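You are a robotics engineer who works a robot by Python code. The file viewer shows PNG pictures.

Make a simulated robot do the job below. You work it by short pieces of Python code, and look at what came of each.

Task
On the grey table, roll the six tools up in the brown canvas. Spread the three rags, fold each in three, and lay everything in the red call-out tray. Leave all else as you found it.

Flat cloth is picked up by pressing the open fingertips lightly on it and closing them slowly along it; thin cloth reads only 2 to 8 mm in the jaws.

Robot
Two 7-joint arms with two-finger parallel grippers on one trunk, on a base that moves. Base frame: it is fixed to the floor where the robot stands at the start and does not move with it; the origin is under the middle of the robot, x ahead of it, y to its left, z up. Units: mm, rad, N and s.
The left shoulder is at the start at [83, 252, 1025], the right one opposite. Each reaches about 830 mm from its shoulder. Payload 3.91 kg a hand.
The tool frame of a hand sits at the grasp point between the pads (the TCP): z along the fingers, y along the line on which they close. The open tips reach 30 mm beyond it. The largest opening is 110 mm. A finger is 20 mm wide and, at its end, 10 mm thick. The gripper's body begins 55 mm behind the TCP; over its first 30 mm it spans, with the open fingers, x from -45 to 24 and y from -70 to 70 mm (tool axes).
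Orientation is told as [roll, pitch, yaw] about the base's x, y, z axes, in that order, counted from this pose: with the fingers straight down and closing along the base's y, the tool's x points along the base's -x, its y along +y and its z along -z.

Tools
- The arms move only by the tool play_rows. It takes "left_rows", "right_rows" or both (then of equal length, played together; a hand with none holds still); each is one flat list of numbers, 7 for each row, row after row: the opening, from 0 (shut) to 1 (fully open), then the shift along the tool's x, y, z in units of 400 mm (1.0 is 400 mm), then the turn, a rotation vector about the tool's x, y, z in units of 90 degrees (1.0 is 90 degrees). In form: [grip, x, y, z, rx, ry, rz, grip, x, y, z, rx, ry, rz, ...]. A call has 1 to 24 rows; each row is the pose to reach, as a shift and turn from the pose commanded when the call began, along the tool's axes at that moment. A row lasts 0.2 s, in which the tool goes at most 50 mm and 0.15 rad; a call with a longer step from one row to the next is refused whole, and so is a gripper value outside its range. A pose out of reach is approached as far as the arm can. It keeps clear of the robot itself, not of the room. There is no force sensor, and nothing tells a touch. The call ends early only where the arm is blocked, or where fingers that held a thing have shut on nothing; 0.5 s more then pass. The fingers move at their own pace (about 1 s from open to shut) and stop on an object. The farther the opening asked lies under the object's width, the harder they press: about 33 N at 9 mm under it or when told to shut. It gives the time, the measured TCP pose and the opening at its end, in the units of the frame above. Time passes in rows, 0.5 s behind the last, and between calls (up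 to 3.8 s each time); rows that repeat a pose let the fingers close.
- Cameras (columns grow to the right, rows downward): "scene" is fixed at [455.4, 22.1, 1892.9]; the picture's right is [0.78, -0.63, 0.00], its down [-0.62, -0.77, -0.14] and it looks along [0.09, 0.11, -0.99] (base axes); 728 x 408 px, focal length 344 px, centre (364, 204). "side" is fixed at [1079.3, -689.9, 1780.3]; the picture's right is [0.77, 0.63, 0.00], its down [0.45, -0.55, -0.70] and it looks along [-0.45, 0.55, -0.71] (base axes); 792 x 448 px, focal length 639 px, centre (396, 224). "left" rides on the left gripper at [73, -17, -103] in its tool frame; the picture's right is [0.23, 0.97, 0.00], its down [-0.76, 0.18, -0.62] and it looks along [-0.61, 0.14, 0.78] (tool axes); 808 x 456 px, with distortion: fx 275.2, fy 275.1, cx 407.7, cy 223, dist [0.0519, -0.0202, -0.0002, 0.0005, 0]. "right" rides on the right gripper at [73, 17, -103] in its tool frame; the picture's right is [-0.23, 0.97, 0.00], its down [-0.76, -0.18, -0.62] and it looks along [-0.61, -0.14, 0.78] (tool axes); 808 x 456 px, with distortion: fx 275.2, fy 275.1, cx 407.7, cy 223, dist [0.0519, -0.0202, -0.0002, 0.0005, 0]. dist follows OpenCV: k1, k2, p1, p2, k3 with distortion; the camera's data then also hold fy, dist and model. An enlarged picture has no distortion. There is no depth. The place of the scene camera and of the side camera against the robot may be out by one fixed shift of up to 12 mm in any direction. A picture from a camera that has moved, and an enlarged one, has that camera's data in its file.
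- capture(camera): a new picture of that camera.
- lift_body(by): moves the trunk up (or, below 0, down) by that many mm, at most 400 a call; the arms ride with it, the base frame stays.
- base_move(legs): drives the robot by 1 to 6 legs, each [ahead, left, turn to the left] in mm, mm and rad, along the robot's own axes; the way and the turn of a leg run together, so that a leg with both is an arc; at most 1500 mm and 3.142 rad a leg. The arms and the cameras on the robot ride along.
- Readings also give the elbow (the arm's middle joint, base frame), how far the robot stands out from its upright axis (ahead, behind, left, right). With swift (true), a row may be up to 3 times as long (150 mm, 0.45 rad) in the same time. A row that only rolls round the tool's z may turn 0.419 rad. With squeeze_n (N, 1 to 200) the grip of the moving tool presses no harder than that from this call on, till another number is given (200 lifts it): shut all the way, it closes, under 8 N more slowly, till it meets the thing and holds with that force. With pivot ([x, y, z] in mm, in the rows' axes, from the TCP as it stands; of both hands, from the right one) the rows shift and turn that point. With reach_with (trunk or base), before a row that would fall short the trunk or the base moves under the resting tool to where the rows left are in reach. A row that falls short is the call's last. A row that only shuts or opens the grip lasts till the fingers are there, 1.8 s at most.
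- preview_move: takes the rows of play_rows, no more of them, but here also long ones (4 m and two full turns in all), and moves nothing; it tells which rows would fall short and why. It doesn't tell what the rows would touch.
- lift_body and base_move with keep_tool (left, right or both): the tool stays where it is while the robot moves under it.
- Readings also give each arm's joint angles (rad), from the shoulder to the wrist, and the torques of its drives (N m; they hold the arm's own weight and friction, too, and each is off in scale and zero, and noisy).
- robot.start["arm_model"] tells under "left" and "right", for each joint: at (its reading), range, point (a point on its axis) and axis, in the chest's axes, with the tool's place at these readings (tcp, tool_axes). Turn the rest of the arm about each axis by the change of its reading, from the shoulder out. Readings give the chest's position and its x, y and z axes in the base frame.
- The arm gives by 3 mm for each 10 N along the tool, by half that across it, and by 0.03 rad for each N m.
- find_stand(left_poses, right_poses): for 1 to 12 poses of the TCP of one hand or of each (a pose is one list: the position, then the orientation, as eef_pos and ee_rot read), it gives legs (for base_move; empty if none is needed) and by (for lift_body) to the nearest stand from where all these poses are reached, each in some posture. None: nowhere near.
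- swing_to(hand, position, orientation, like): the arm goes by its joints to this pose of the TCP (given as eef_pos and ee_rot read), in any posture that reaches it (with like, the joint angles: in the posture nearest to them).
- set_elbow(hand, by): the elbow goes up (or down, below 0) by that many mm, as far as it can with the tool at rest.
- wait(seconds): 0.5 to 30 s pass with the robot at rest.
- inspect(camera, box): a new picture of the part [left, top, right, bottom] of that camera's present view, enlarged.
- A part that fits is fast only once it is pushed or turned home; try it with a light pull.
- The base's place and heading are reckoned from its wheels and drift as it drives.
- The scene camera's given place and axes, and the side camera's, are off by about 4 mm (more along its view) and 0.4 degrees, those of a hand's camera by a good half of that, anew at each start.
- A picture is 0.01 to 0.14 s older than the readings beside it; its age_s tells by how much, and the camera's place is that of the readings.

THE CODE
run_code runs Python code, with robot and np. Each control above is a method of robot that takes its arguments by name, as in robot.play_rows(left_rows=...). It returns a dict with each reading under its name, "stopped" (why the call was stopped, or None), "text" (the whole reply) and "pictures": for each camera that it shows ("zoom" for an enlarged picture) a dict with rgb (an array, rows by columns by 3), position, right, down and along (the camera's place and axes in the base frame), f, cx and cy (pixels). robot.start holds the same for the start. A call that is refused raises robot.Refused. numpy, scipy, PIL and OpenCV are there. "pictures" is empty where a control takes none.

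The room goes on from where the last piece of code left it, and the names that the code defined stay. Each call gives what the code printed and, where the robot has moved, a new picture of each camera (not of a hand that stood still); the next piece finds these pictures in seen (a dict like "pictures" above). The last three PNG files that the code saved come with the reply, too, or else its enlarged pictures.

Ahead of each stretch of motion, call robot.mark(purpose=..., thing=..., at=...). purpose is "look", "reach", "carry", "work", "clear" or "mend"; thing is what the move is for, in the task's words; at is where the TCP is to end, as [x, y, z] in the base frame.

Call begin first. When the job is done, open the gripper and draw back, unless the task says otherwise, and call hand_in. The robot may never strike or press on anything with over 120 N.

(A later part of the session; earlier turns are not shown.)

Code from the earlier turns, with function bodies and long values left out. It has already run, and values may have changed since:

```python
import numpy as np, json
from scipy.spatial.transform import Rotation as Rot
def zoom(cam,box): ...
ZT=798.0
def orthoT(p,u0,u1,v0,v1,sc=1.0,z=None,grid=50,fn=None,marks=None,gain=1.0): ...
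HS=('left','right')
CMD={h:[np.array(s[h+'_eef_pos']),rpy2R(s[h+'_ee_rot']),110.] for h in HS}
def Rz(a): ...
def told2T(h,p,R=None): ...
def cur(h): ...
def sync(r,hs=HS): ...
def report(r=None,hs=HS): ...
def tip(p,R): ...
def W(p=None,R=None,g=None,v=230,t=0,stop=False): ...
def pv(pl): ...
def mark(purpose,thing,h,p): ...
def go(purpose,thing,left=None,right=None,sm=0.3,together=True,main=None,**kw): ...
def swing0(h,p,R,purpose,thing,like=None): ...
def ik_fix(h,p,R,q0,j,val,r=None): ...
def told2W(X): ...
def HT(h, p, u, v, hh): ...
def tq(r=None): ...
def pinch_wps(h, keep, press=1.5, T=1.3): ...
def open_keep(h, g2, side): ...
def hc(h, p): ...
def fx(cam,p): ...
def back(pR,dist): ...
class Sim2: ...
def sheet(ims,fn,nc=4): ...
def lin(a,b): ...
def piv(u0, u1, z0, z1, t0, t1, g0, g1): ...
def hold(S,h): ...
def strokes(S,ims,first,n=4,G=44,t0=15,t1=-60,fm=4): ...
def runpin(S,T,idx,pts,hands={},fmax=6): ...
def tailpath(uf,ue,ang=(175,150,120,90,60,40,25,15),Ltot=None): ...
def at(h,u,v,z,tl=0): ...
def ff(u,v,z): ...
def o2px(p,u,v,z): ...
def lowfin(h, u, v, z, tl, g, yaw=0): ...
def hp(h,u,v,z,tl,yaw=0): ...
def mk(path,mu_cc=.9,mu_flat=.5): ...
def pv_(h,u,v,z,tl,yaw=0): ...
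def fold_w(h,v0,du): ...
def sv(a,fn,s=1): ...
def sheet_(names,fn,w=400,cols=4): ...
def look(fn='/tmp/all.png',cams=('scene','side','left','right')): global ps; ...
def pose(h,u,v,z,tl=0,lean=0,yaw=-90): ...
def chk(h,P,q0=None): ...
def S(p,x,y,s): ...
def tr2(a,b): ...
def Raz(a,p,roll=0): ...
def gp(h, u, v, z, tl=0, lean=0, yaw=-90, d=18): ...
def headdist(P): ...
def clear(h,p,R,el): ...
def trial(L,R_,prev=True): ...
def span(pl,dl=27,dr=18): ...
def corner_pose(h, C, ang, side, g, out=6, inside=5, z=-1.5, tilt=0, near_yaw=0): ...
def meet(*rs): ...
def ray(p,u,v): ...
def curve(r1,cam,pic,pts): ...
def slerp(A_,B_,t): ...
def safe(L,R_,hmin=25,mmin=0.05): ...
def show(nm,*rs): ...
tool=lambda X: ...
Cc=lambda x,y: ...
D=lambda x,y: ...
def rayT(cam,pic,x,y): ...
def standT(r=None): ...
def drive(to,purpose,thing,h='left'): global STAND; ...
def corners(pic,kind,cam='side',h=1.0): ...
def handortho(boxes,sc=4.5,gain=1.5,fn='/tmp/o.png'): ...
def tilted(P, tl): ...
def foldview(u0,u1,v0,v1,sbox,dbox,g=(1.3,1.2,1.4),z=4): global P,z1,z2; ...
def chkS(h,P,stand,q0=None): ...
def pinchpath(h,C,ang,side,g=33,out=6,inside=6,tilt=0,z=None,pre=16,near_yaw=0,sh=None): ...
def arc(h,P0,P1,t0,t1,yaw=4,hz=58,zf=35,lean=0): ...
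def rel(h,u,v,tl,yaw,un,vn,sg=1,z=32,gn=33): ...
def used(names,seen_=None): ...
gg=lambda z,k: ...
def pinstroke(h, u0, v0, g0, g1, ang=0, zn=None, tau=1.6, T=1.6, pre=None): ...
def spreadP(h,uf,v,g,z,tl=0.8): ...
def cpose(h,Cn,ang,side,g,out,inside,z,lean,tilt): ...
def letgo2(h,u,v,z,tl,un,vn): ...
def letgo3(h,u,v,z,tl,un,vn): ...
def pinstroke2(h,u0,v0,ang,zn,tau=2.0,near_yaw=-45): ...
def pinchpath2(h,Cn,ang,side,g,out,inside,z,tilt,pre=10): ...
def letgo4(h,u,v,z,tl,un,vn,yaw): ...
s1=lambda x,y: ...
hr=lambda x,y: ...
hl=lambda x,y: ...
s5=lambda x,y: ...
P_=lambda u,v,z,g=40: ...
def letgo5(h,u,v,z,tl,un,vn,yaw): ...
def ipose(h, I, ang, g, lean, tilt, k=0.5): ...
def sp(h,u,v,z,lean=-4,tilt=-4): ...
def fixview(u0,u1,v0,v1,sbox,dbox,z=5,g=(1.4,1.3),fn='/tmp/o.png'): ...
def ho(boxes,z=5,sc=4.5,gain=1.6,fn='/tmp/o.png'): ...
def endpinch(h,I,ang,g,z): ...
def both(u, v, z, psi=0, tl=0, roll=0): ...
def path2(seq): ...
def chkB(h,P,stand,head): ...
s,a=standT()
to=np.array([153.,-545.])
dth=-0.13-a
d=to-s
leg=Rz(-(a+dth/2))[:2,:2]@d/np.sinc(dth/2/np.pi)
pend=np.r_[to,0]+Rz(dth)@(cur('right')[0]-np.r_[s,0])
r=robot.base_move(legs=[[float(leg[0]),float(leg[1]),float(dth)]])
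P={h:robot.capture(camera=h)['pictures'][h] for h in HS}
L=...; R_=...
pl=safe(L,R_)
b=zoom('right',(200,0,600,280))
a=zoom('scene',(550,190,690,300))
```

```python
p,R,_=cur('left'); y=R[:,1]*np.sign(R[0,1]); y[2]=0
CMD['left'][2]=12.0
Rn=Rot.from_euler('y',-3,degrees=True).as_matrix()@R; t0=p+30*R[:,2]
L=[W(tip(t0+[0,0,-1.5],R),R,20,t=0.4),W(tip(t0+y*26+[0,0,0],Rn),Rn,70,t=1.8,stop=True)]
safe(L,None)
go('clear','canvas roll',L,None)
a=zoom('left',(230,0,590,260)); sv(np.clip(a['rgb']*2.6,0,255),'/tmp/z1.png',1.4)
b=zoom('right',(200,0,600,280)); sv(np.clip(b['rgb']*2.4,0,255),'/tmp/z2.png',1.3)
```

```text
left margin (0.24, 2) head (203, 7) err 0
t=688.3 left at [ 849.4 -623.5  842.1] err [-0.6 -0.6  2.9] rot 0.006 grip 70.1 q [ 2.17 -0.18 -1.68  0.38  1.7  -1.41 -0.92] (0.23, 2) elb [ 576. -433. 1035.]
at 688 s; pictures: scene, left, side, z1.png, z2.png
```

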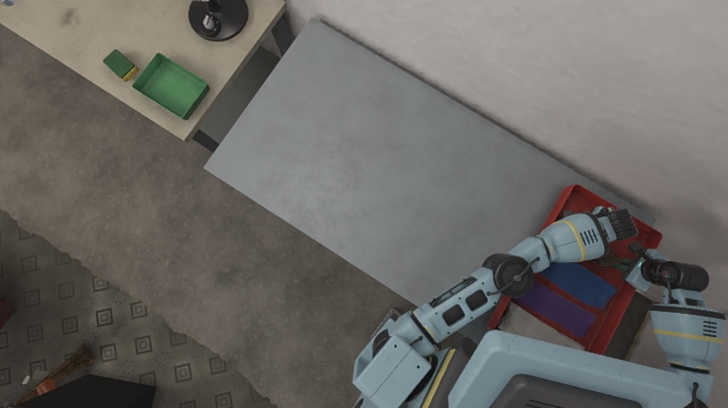

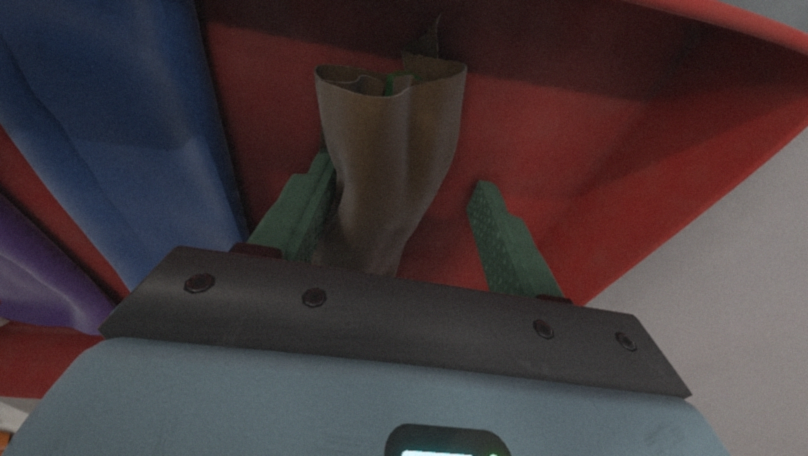

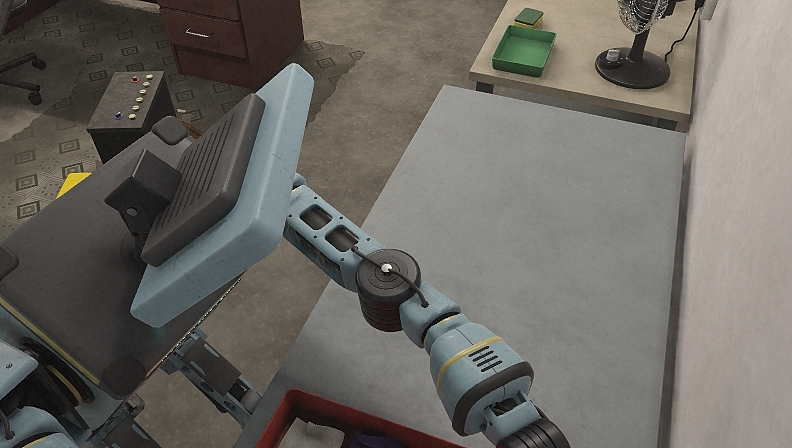

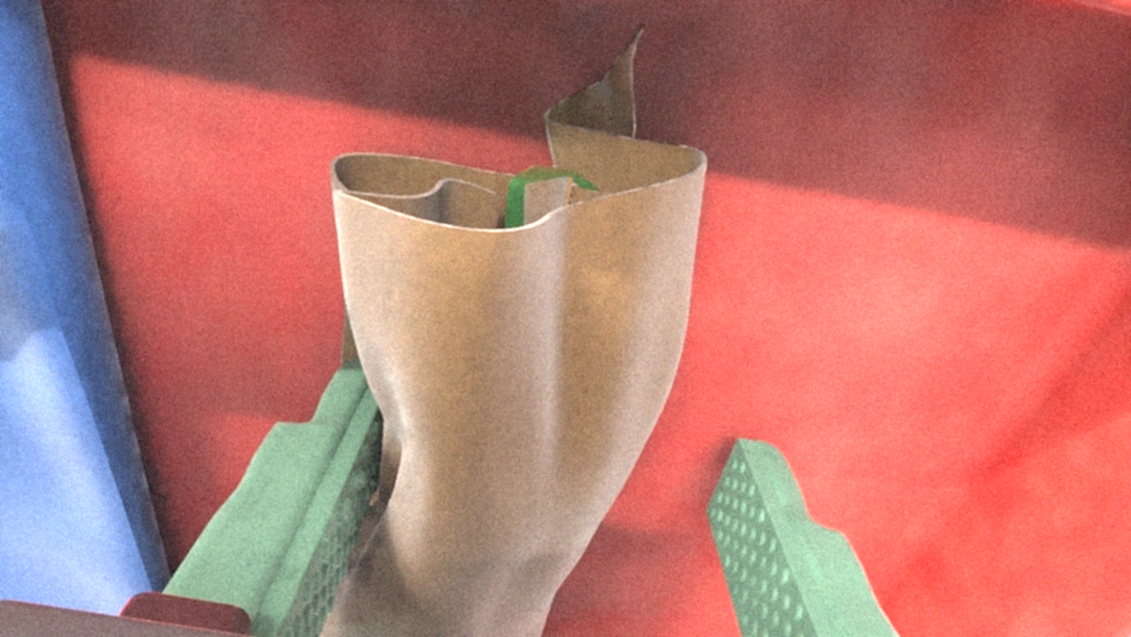

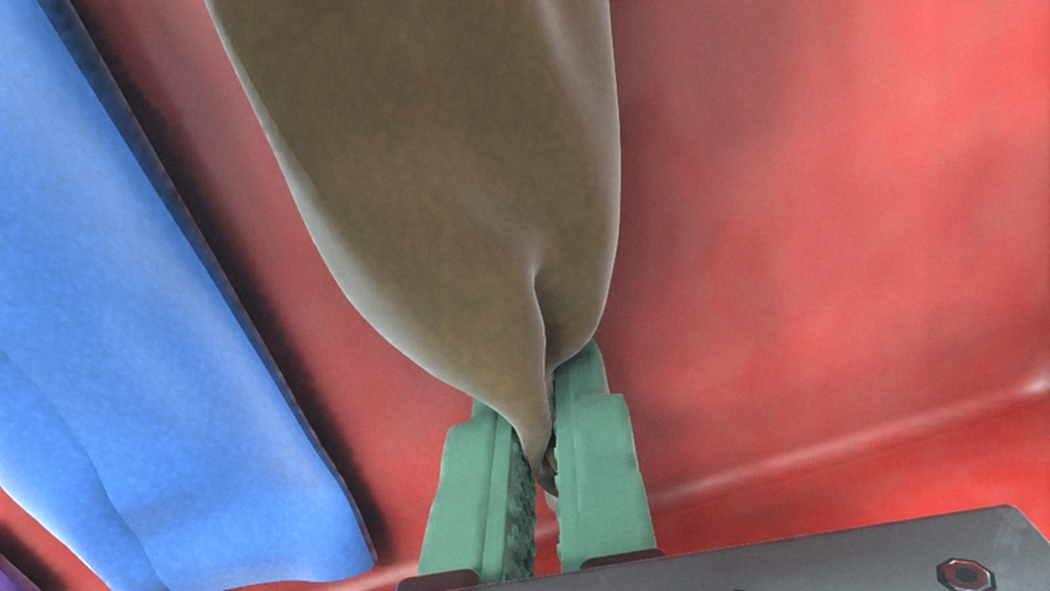

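```python
p,R,_=cur('left'); pr,Rr,_=cur('right'); CMD['right'][2]=5.0
L=[W(p+[-2,0,7],g=74,t=0.9),W(p+[-9,2,22],g=84,v=40),W(p+[-16,10,70],g=84,v=100),W(p+[-30,45,110],g=70,v=150,stop=True)]
R_=[W(pr+[4,0,0],g=42,t=0.9),W(pr+[4,-2,18],g=56,v=40),W(pr+[0,-4,68],g=56,v=100),W(pr+[-14,-10,108],g=56,v=150,stop=True)]
safe(L,R_)
go('clear','canvas roll',L,R_)
P={h:robot.capture(camera=h)['pictures'][h] for h in HS}
a=zoom('left',(250,20,590,270)); sv(np.clip(a['rgb']*2.6,0,255),'/tmp/z1.png',1.5)
sv(np.hstack([orthoT(fx(h,P[h]),740,970,-850,-520,2.3,z=ZT+15,grid=20,gain=2.2) for h in HS]),'/tmp/o.png')
a=zoom('scene',(550,190,690,300)); sv(np.clip(a['rgb']*1.9,0,255),'/tmp/z3.png',1.5)
```

```text
left margin (0.24, 2) head (186, 7) err 0
right margin (0.44, 6) head (199, 7) err 0
t=696.8 left at [ 819.8 -578.5  949.4] err [-0.2 -0.7  0.2] rot 0.002 grip 70.1 q [ 2.38  0.12 -1.65  0.91  1.77 -1.53 -0.69] (0.48, 6) elb [ 594. -335. 1103.]
t=696.8 right at [ 813.4 -782.4  946.1] err [ 0.1 -0.5 -0.2] rot 0.003 grip 56.4 q [ 2.43  0.28 -1.78  0.89 -1.23  1.52 -1.05] (0.48, 6) elb [ 515. -914. 1108.]
at 697 s; pictures: scene, right, left, side, z1.png, o.png, z3.png
```

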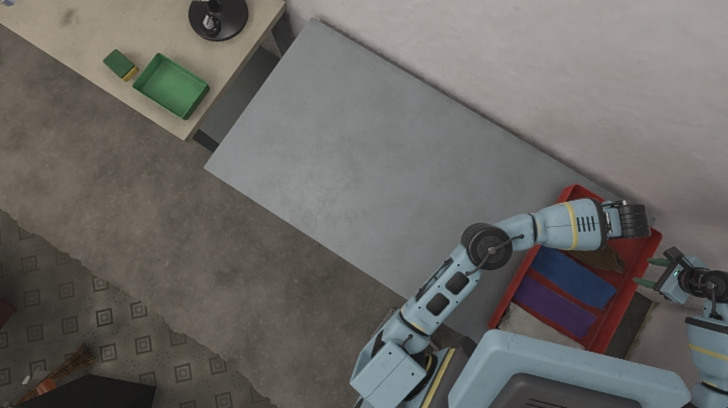

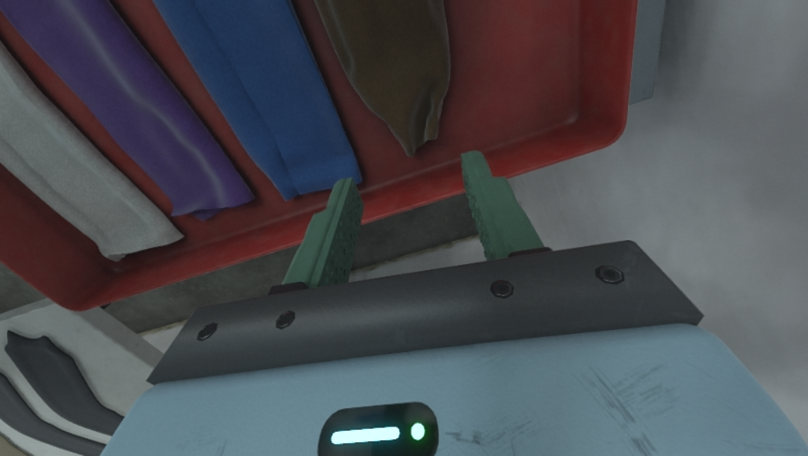

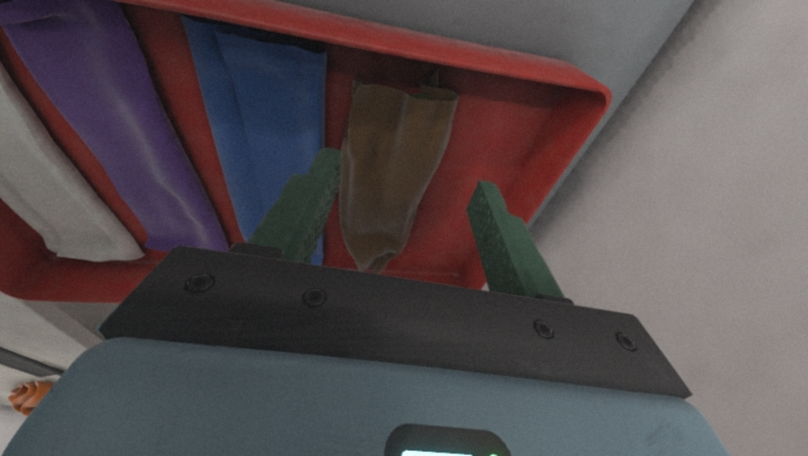

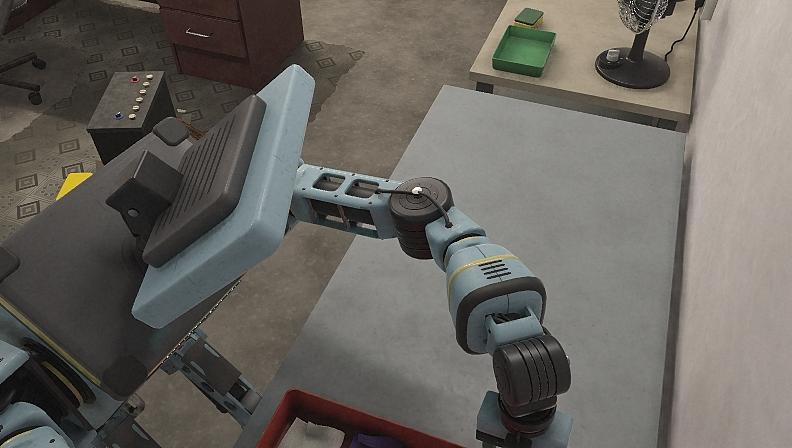

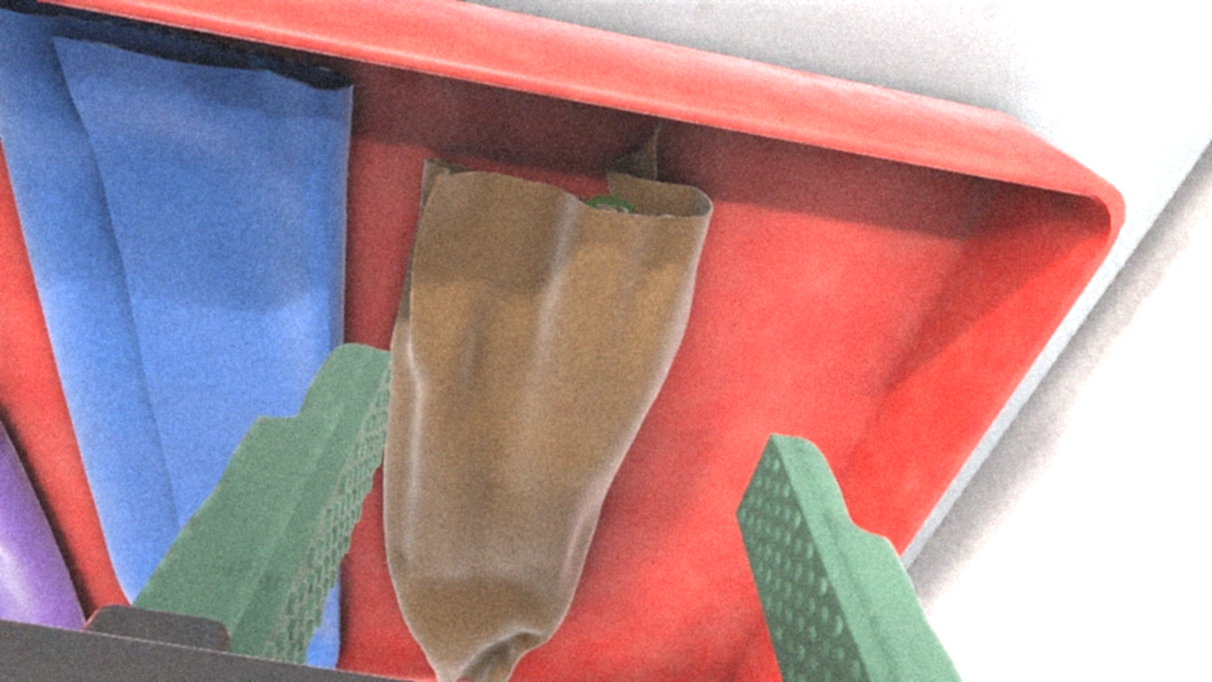

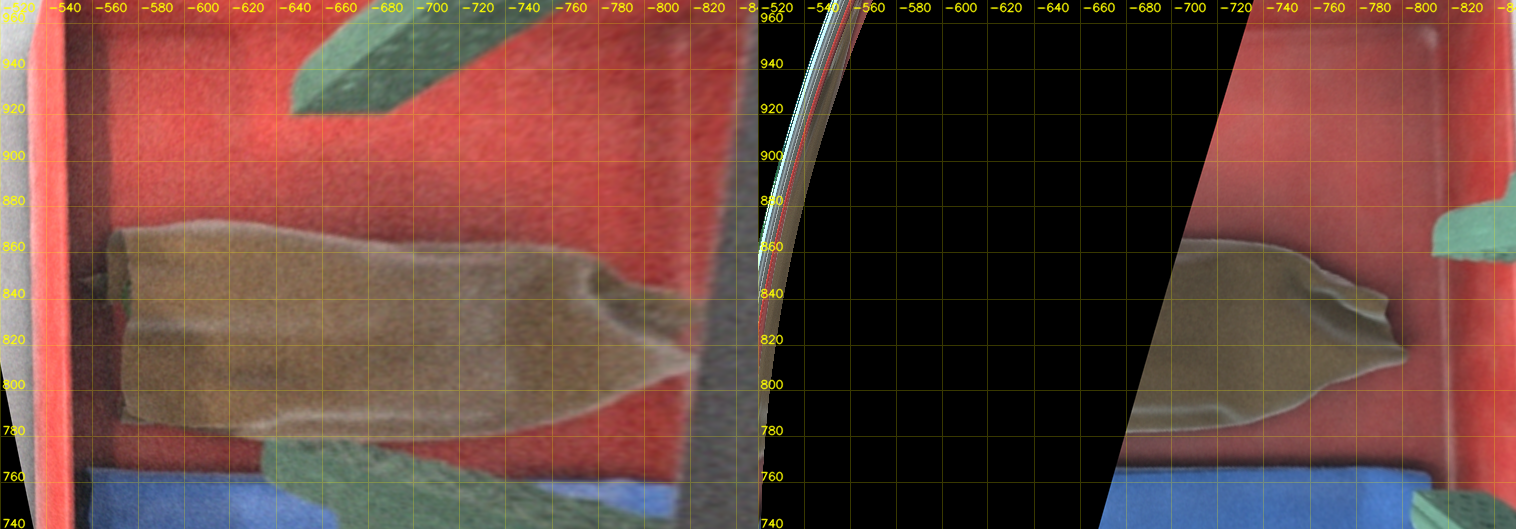

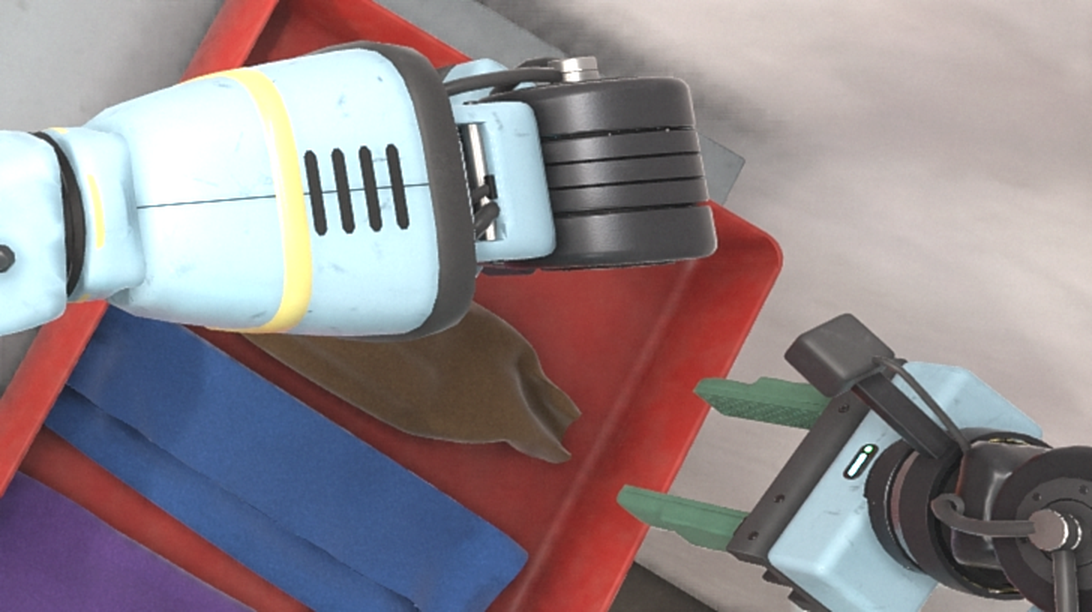

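```python
a=zoom('left',(340,55,475,131)); sv(np.clip(a['rgb']*3.2,0,255),'/tmp/z1.png',1.7)
P=robot.capture(camera='left')['pictures']['left']
print(told2T('left',P['position']).round())
for hh in (5,15,25,35): print(hh,HT('left',P,420,91,hh).round(),HT('left',P,420,97,hh).round())
b=zoom('right',(360,90,480,170)); sv(np.clip(b['rgb']*2.8,0,255),'/tmp/z2.png',1.3)
```

```text
[ 797. -495. 1043.]
5 [ 840. -575.  803.] [ 841. -580.  803.]
15 [ 839. -572.  813.] [ 840. -576.  813.]
25 [ 837. -568.  823.] [ 838. -573.  823.]
35 [ 835. -565.  833.] [ 836. -569.  833.]
at 697 s; pictures: z1.png, z2.png
```

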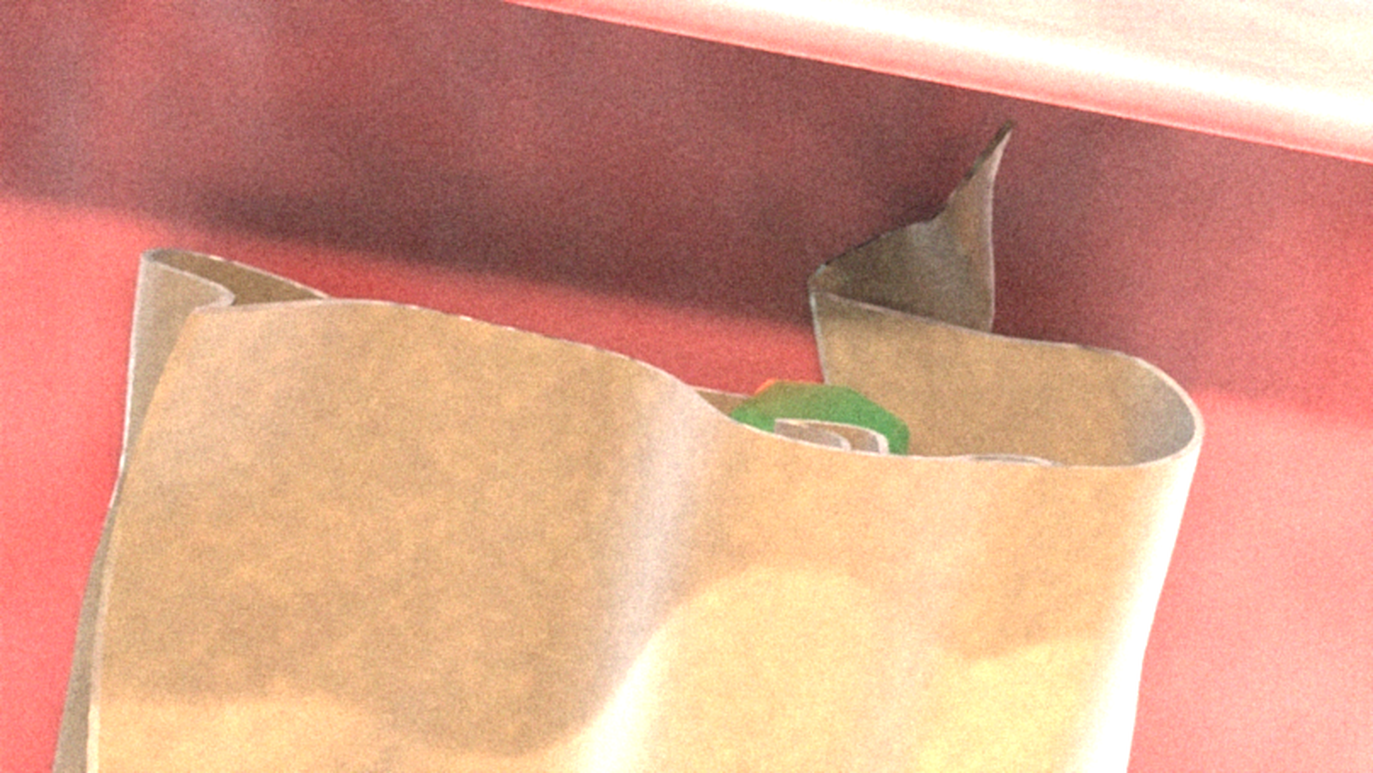

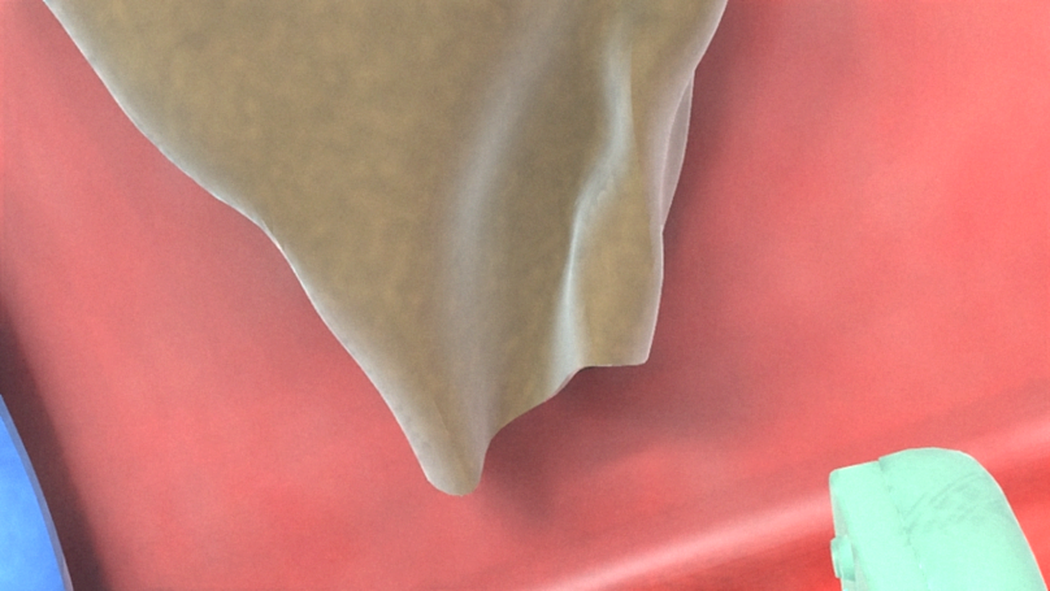

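```python
L=[W(*pose('left',730,-470,170,-4,6,-88),109,v=200),W(*pose('left',640,-380,190,-2,6,-88),109,v=200,stop=True)]
R_=[W(*pose('right',715,-860,170,-4,6,-90),109,v=200),W(*pose('right',590,-950,190,-2,6,-90),109,v=200,stop=True)]
safe(L,R_)
go('clear','red call-out tray',L,R_)
a=zoom('scene',(470,170,690,400)); sv(np.clip(a['rgb']*1.6,0,255),'/tmp/z3.png',1.8)
P={h:robot.capture(camera=h)['pictures'][h] for h in HS}
a=zoom('left',(120,130,640,300)); sv(np.clip(a['rgb']*1.9,0,255),'/tmp/z1.png',1.6)
```

```text
left margin (0.28, 6) head (124, 4) err 0
right margin (0.19, 6) head (205, 7) err 0
t=699.3 left at [ 638.6 -377.1 1017.6] err [-0.4 -0.2 -0.2] rot 0.005 grip 109.2 q [ 2.6   0.92 -1.57  1.97  1.96 -1.67 -0.31] (0.34, 6) elb [ 503.  -87. 1131.]
t=699.3 right at [ 588.9 -952.1 1017.6] err [-0.1  1.1 -0.2] rot 0.004 grip 109.4 q [ 2.7   1.11 -1.71  1.8  -1.19  1.75 -0.96] (0.26, 6) elb [  322. -1112.  1116.]
at 699 s; pictures: scene, right, left, side, z3.png, z1.png
```

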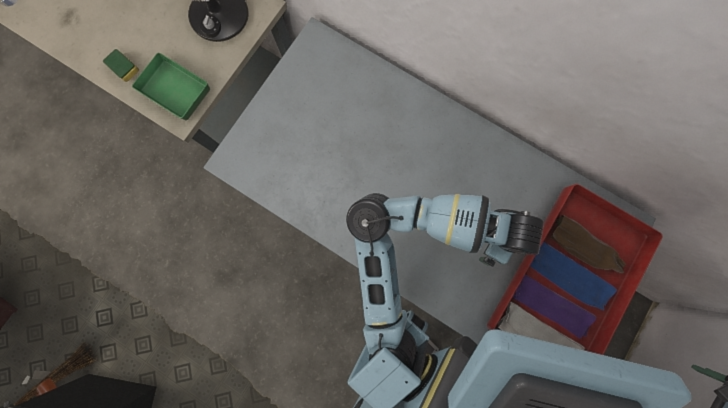

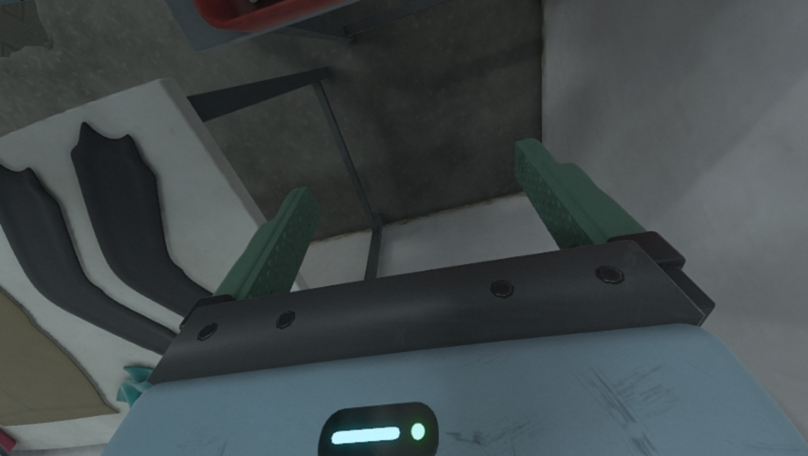

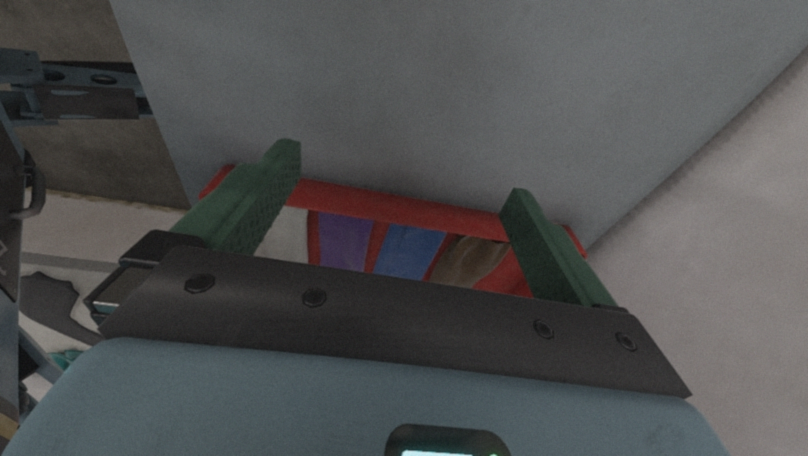

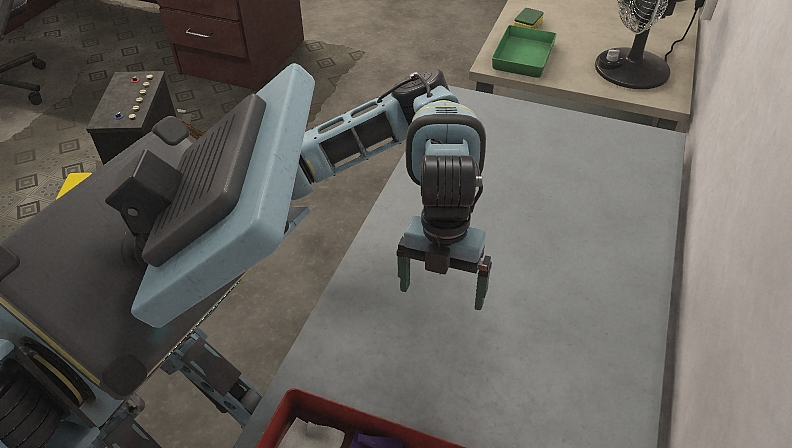

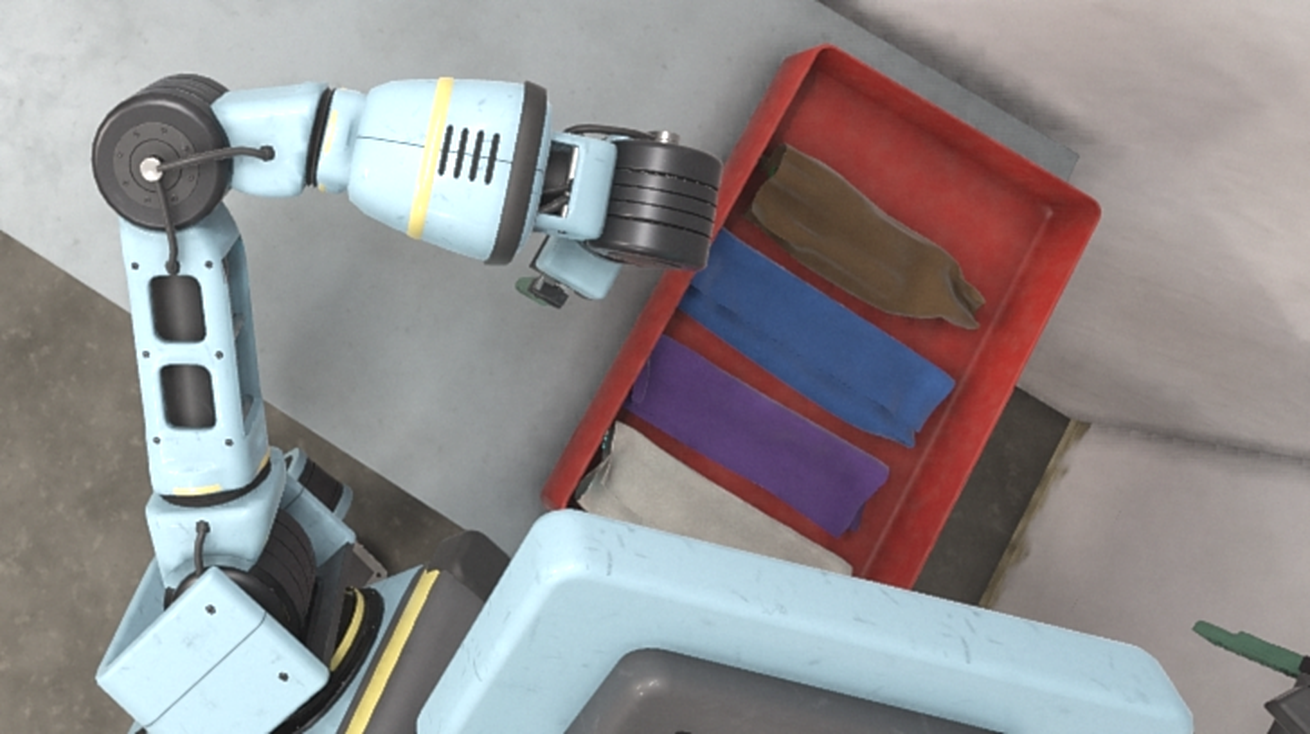

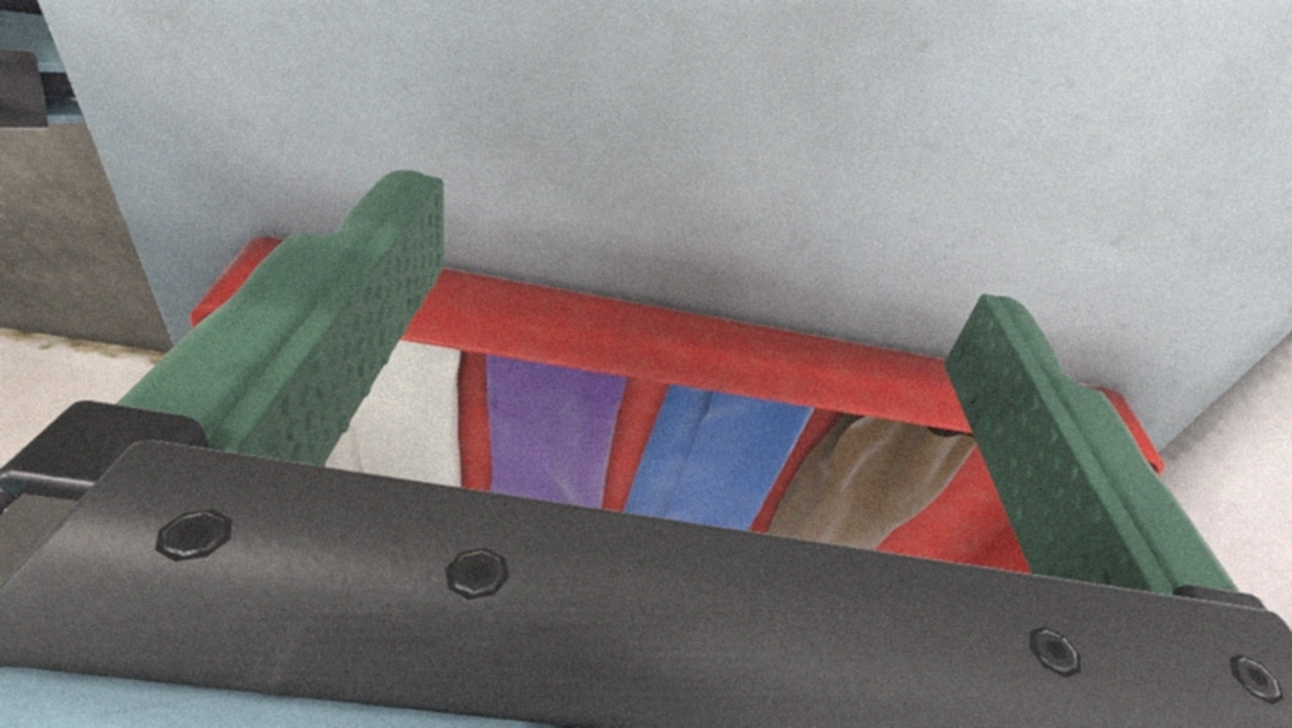

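```python
S0=robot.start['pictures']; N={c:robot.capture(camera=c)['pictures'][c] for c in ('scene','side','right')}
sv(np.vstack([np.hstack([S0['scene']['rgb'],N['scene']['rgb']]),np.hstack([S0['side']['rgb'][:,:728],N['side']['rgb'][:,:728]])]),'/tmp/a.png')
for xy in [(175,80),(0,135),(305,285)]:
    print([HT('right',N['right'],*xy,hh).round() for hh in (-100,-40,0)])
a=zoom('scene',(490,175,670,385))
sv(np.hstack([orthoT(fx('scene',a),420,980,-880,-520,1.6,z=ZT+12,grid=40,gain=1.6),orthoT(fx('scene',S0['scene']),420,980,-880,-520,1.6,z=ZT+12,grid=40,gain=1.6)]),'/tmp/o.png')
```

```text
[array([ 292., -860.,  698.]), array([ 335., -864.,  758.]), array([ 364., -867.,  798.])]
[array([ -12., -860.,  698.]), array([  74., -865.,  758.]), array([ 131., -868.,  798.])]
[array([  298., -1256.,   698.]), array([  340., -1205.,   758.]), array([  368., -1171.,   798.])]
at 699 s; pictures: a.png, o.png
```

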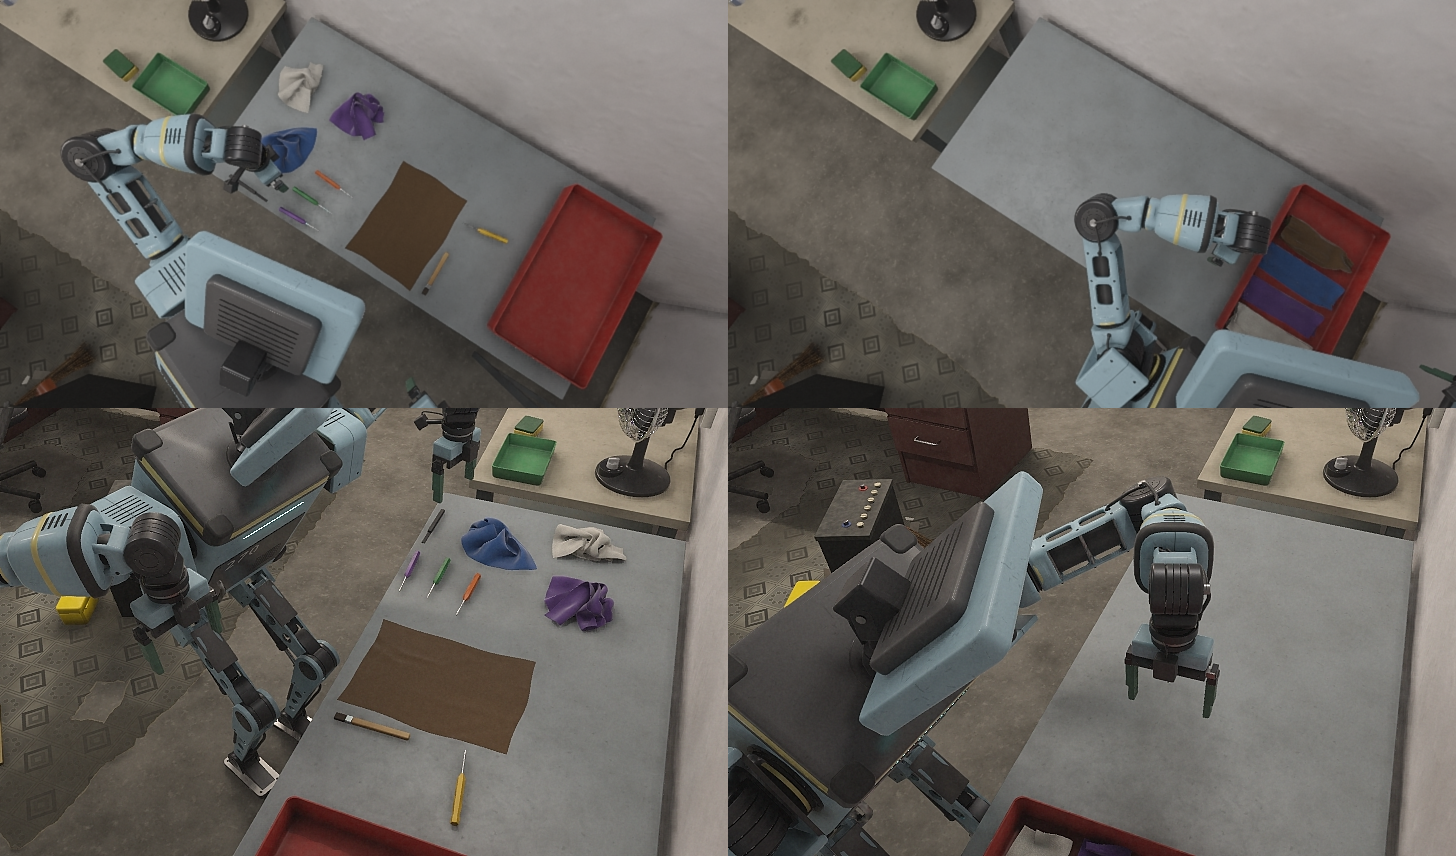

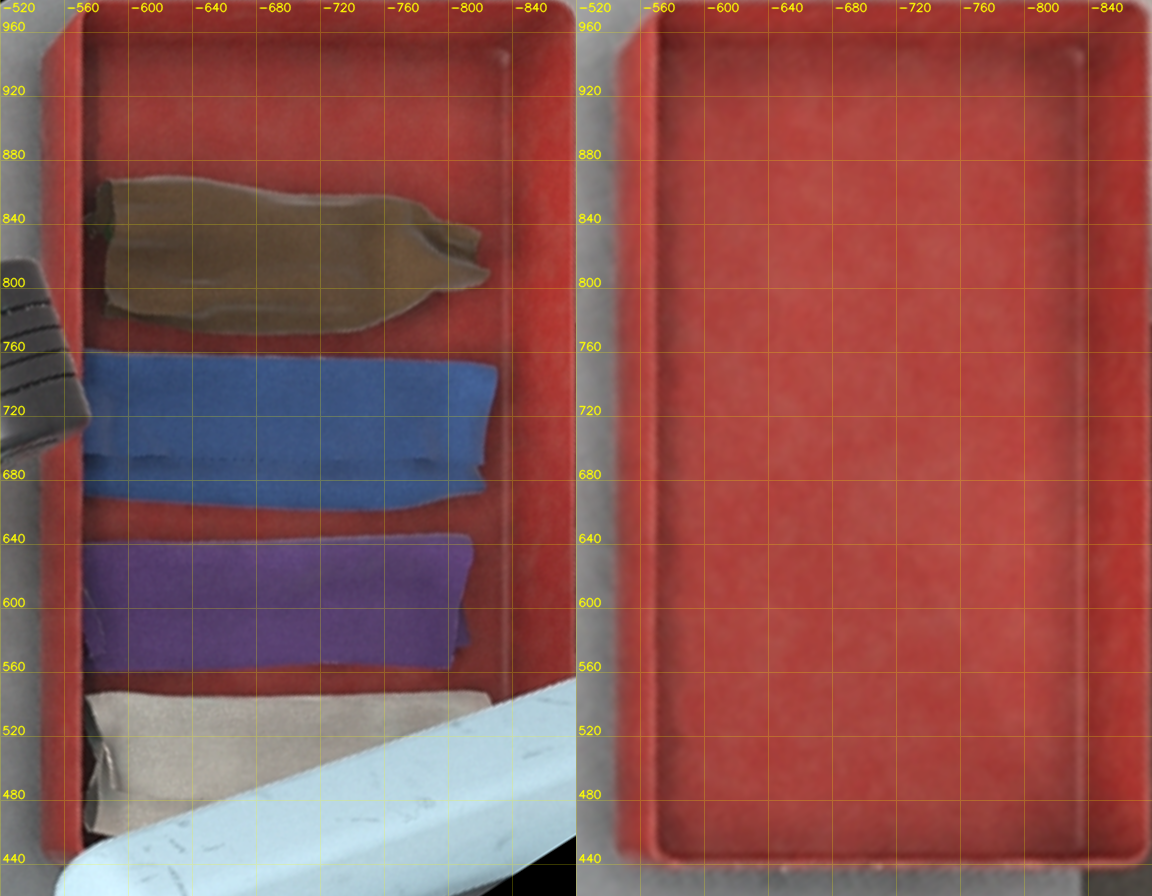

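Request:
hand_in()

```text
Handed in.
```

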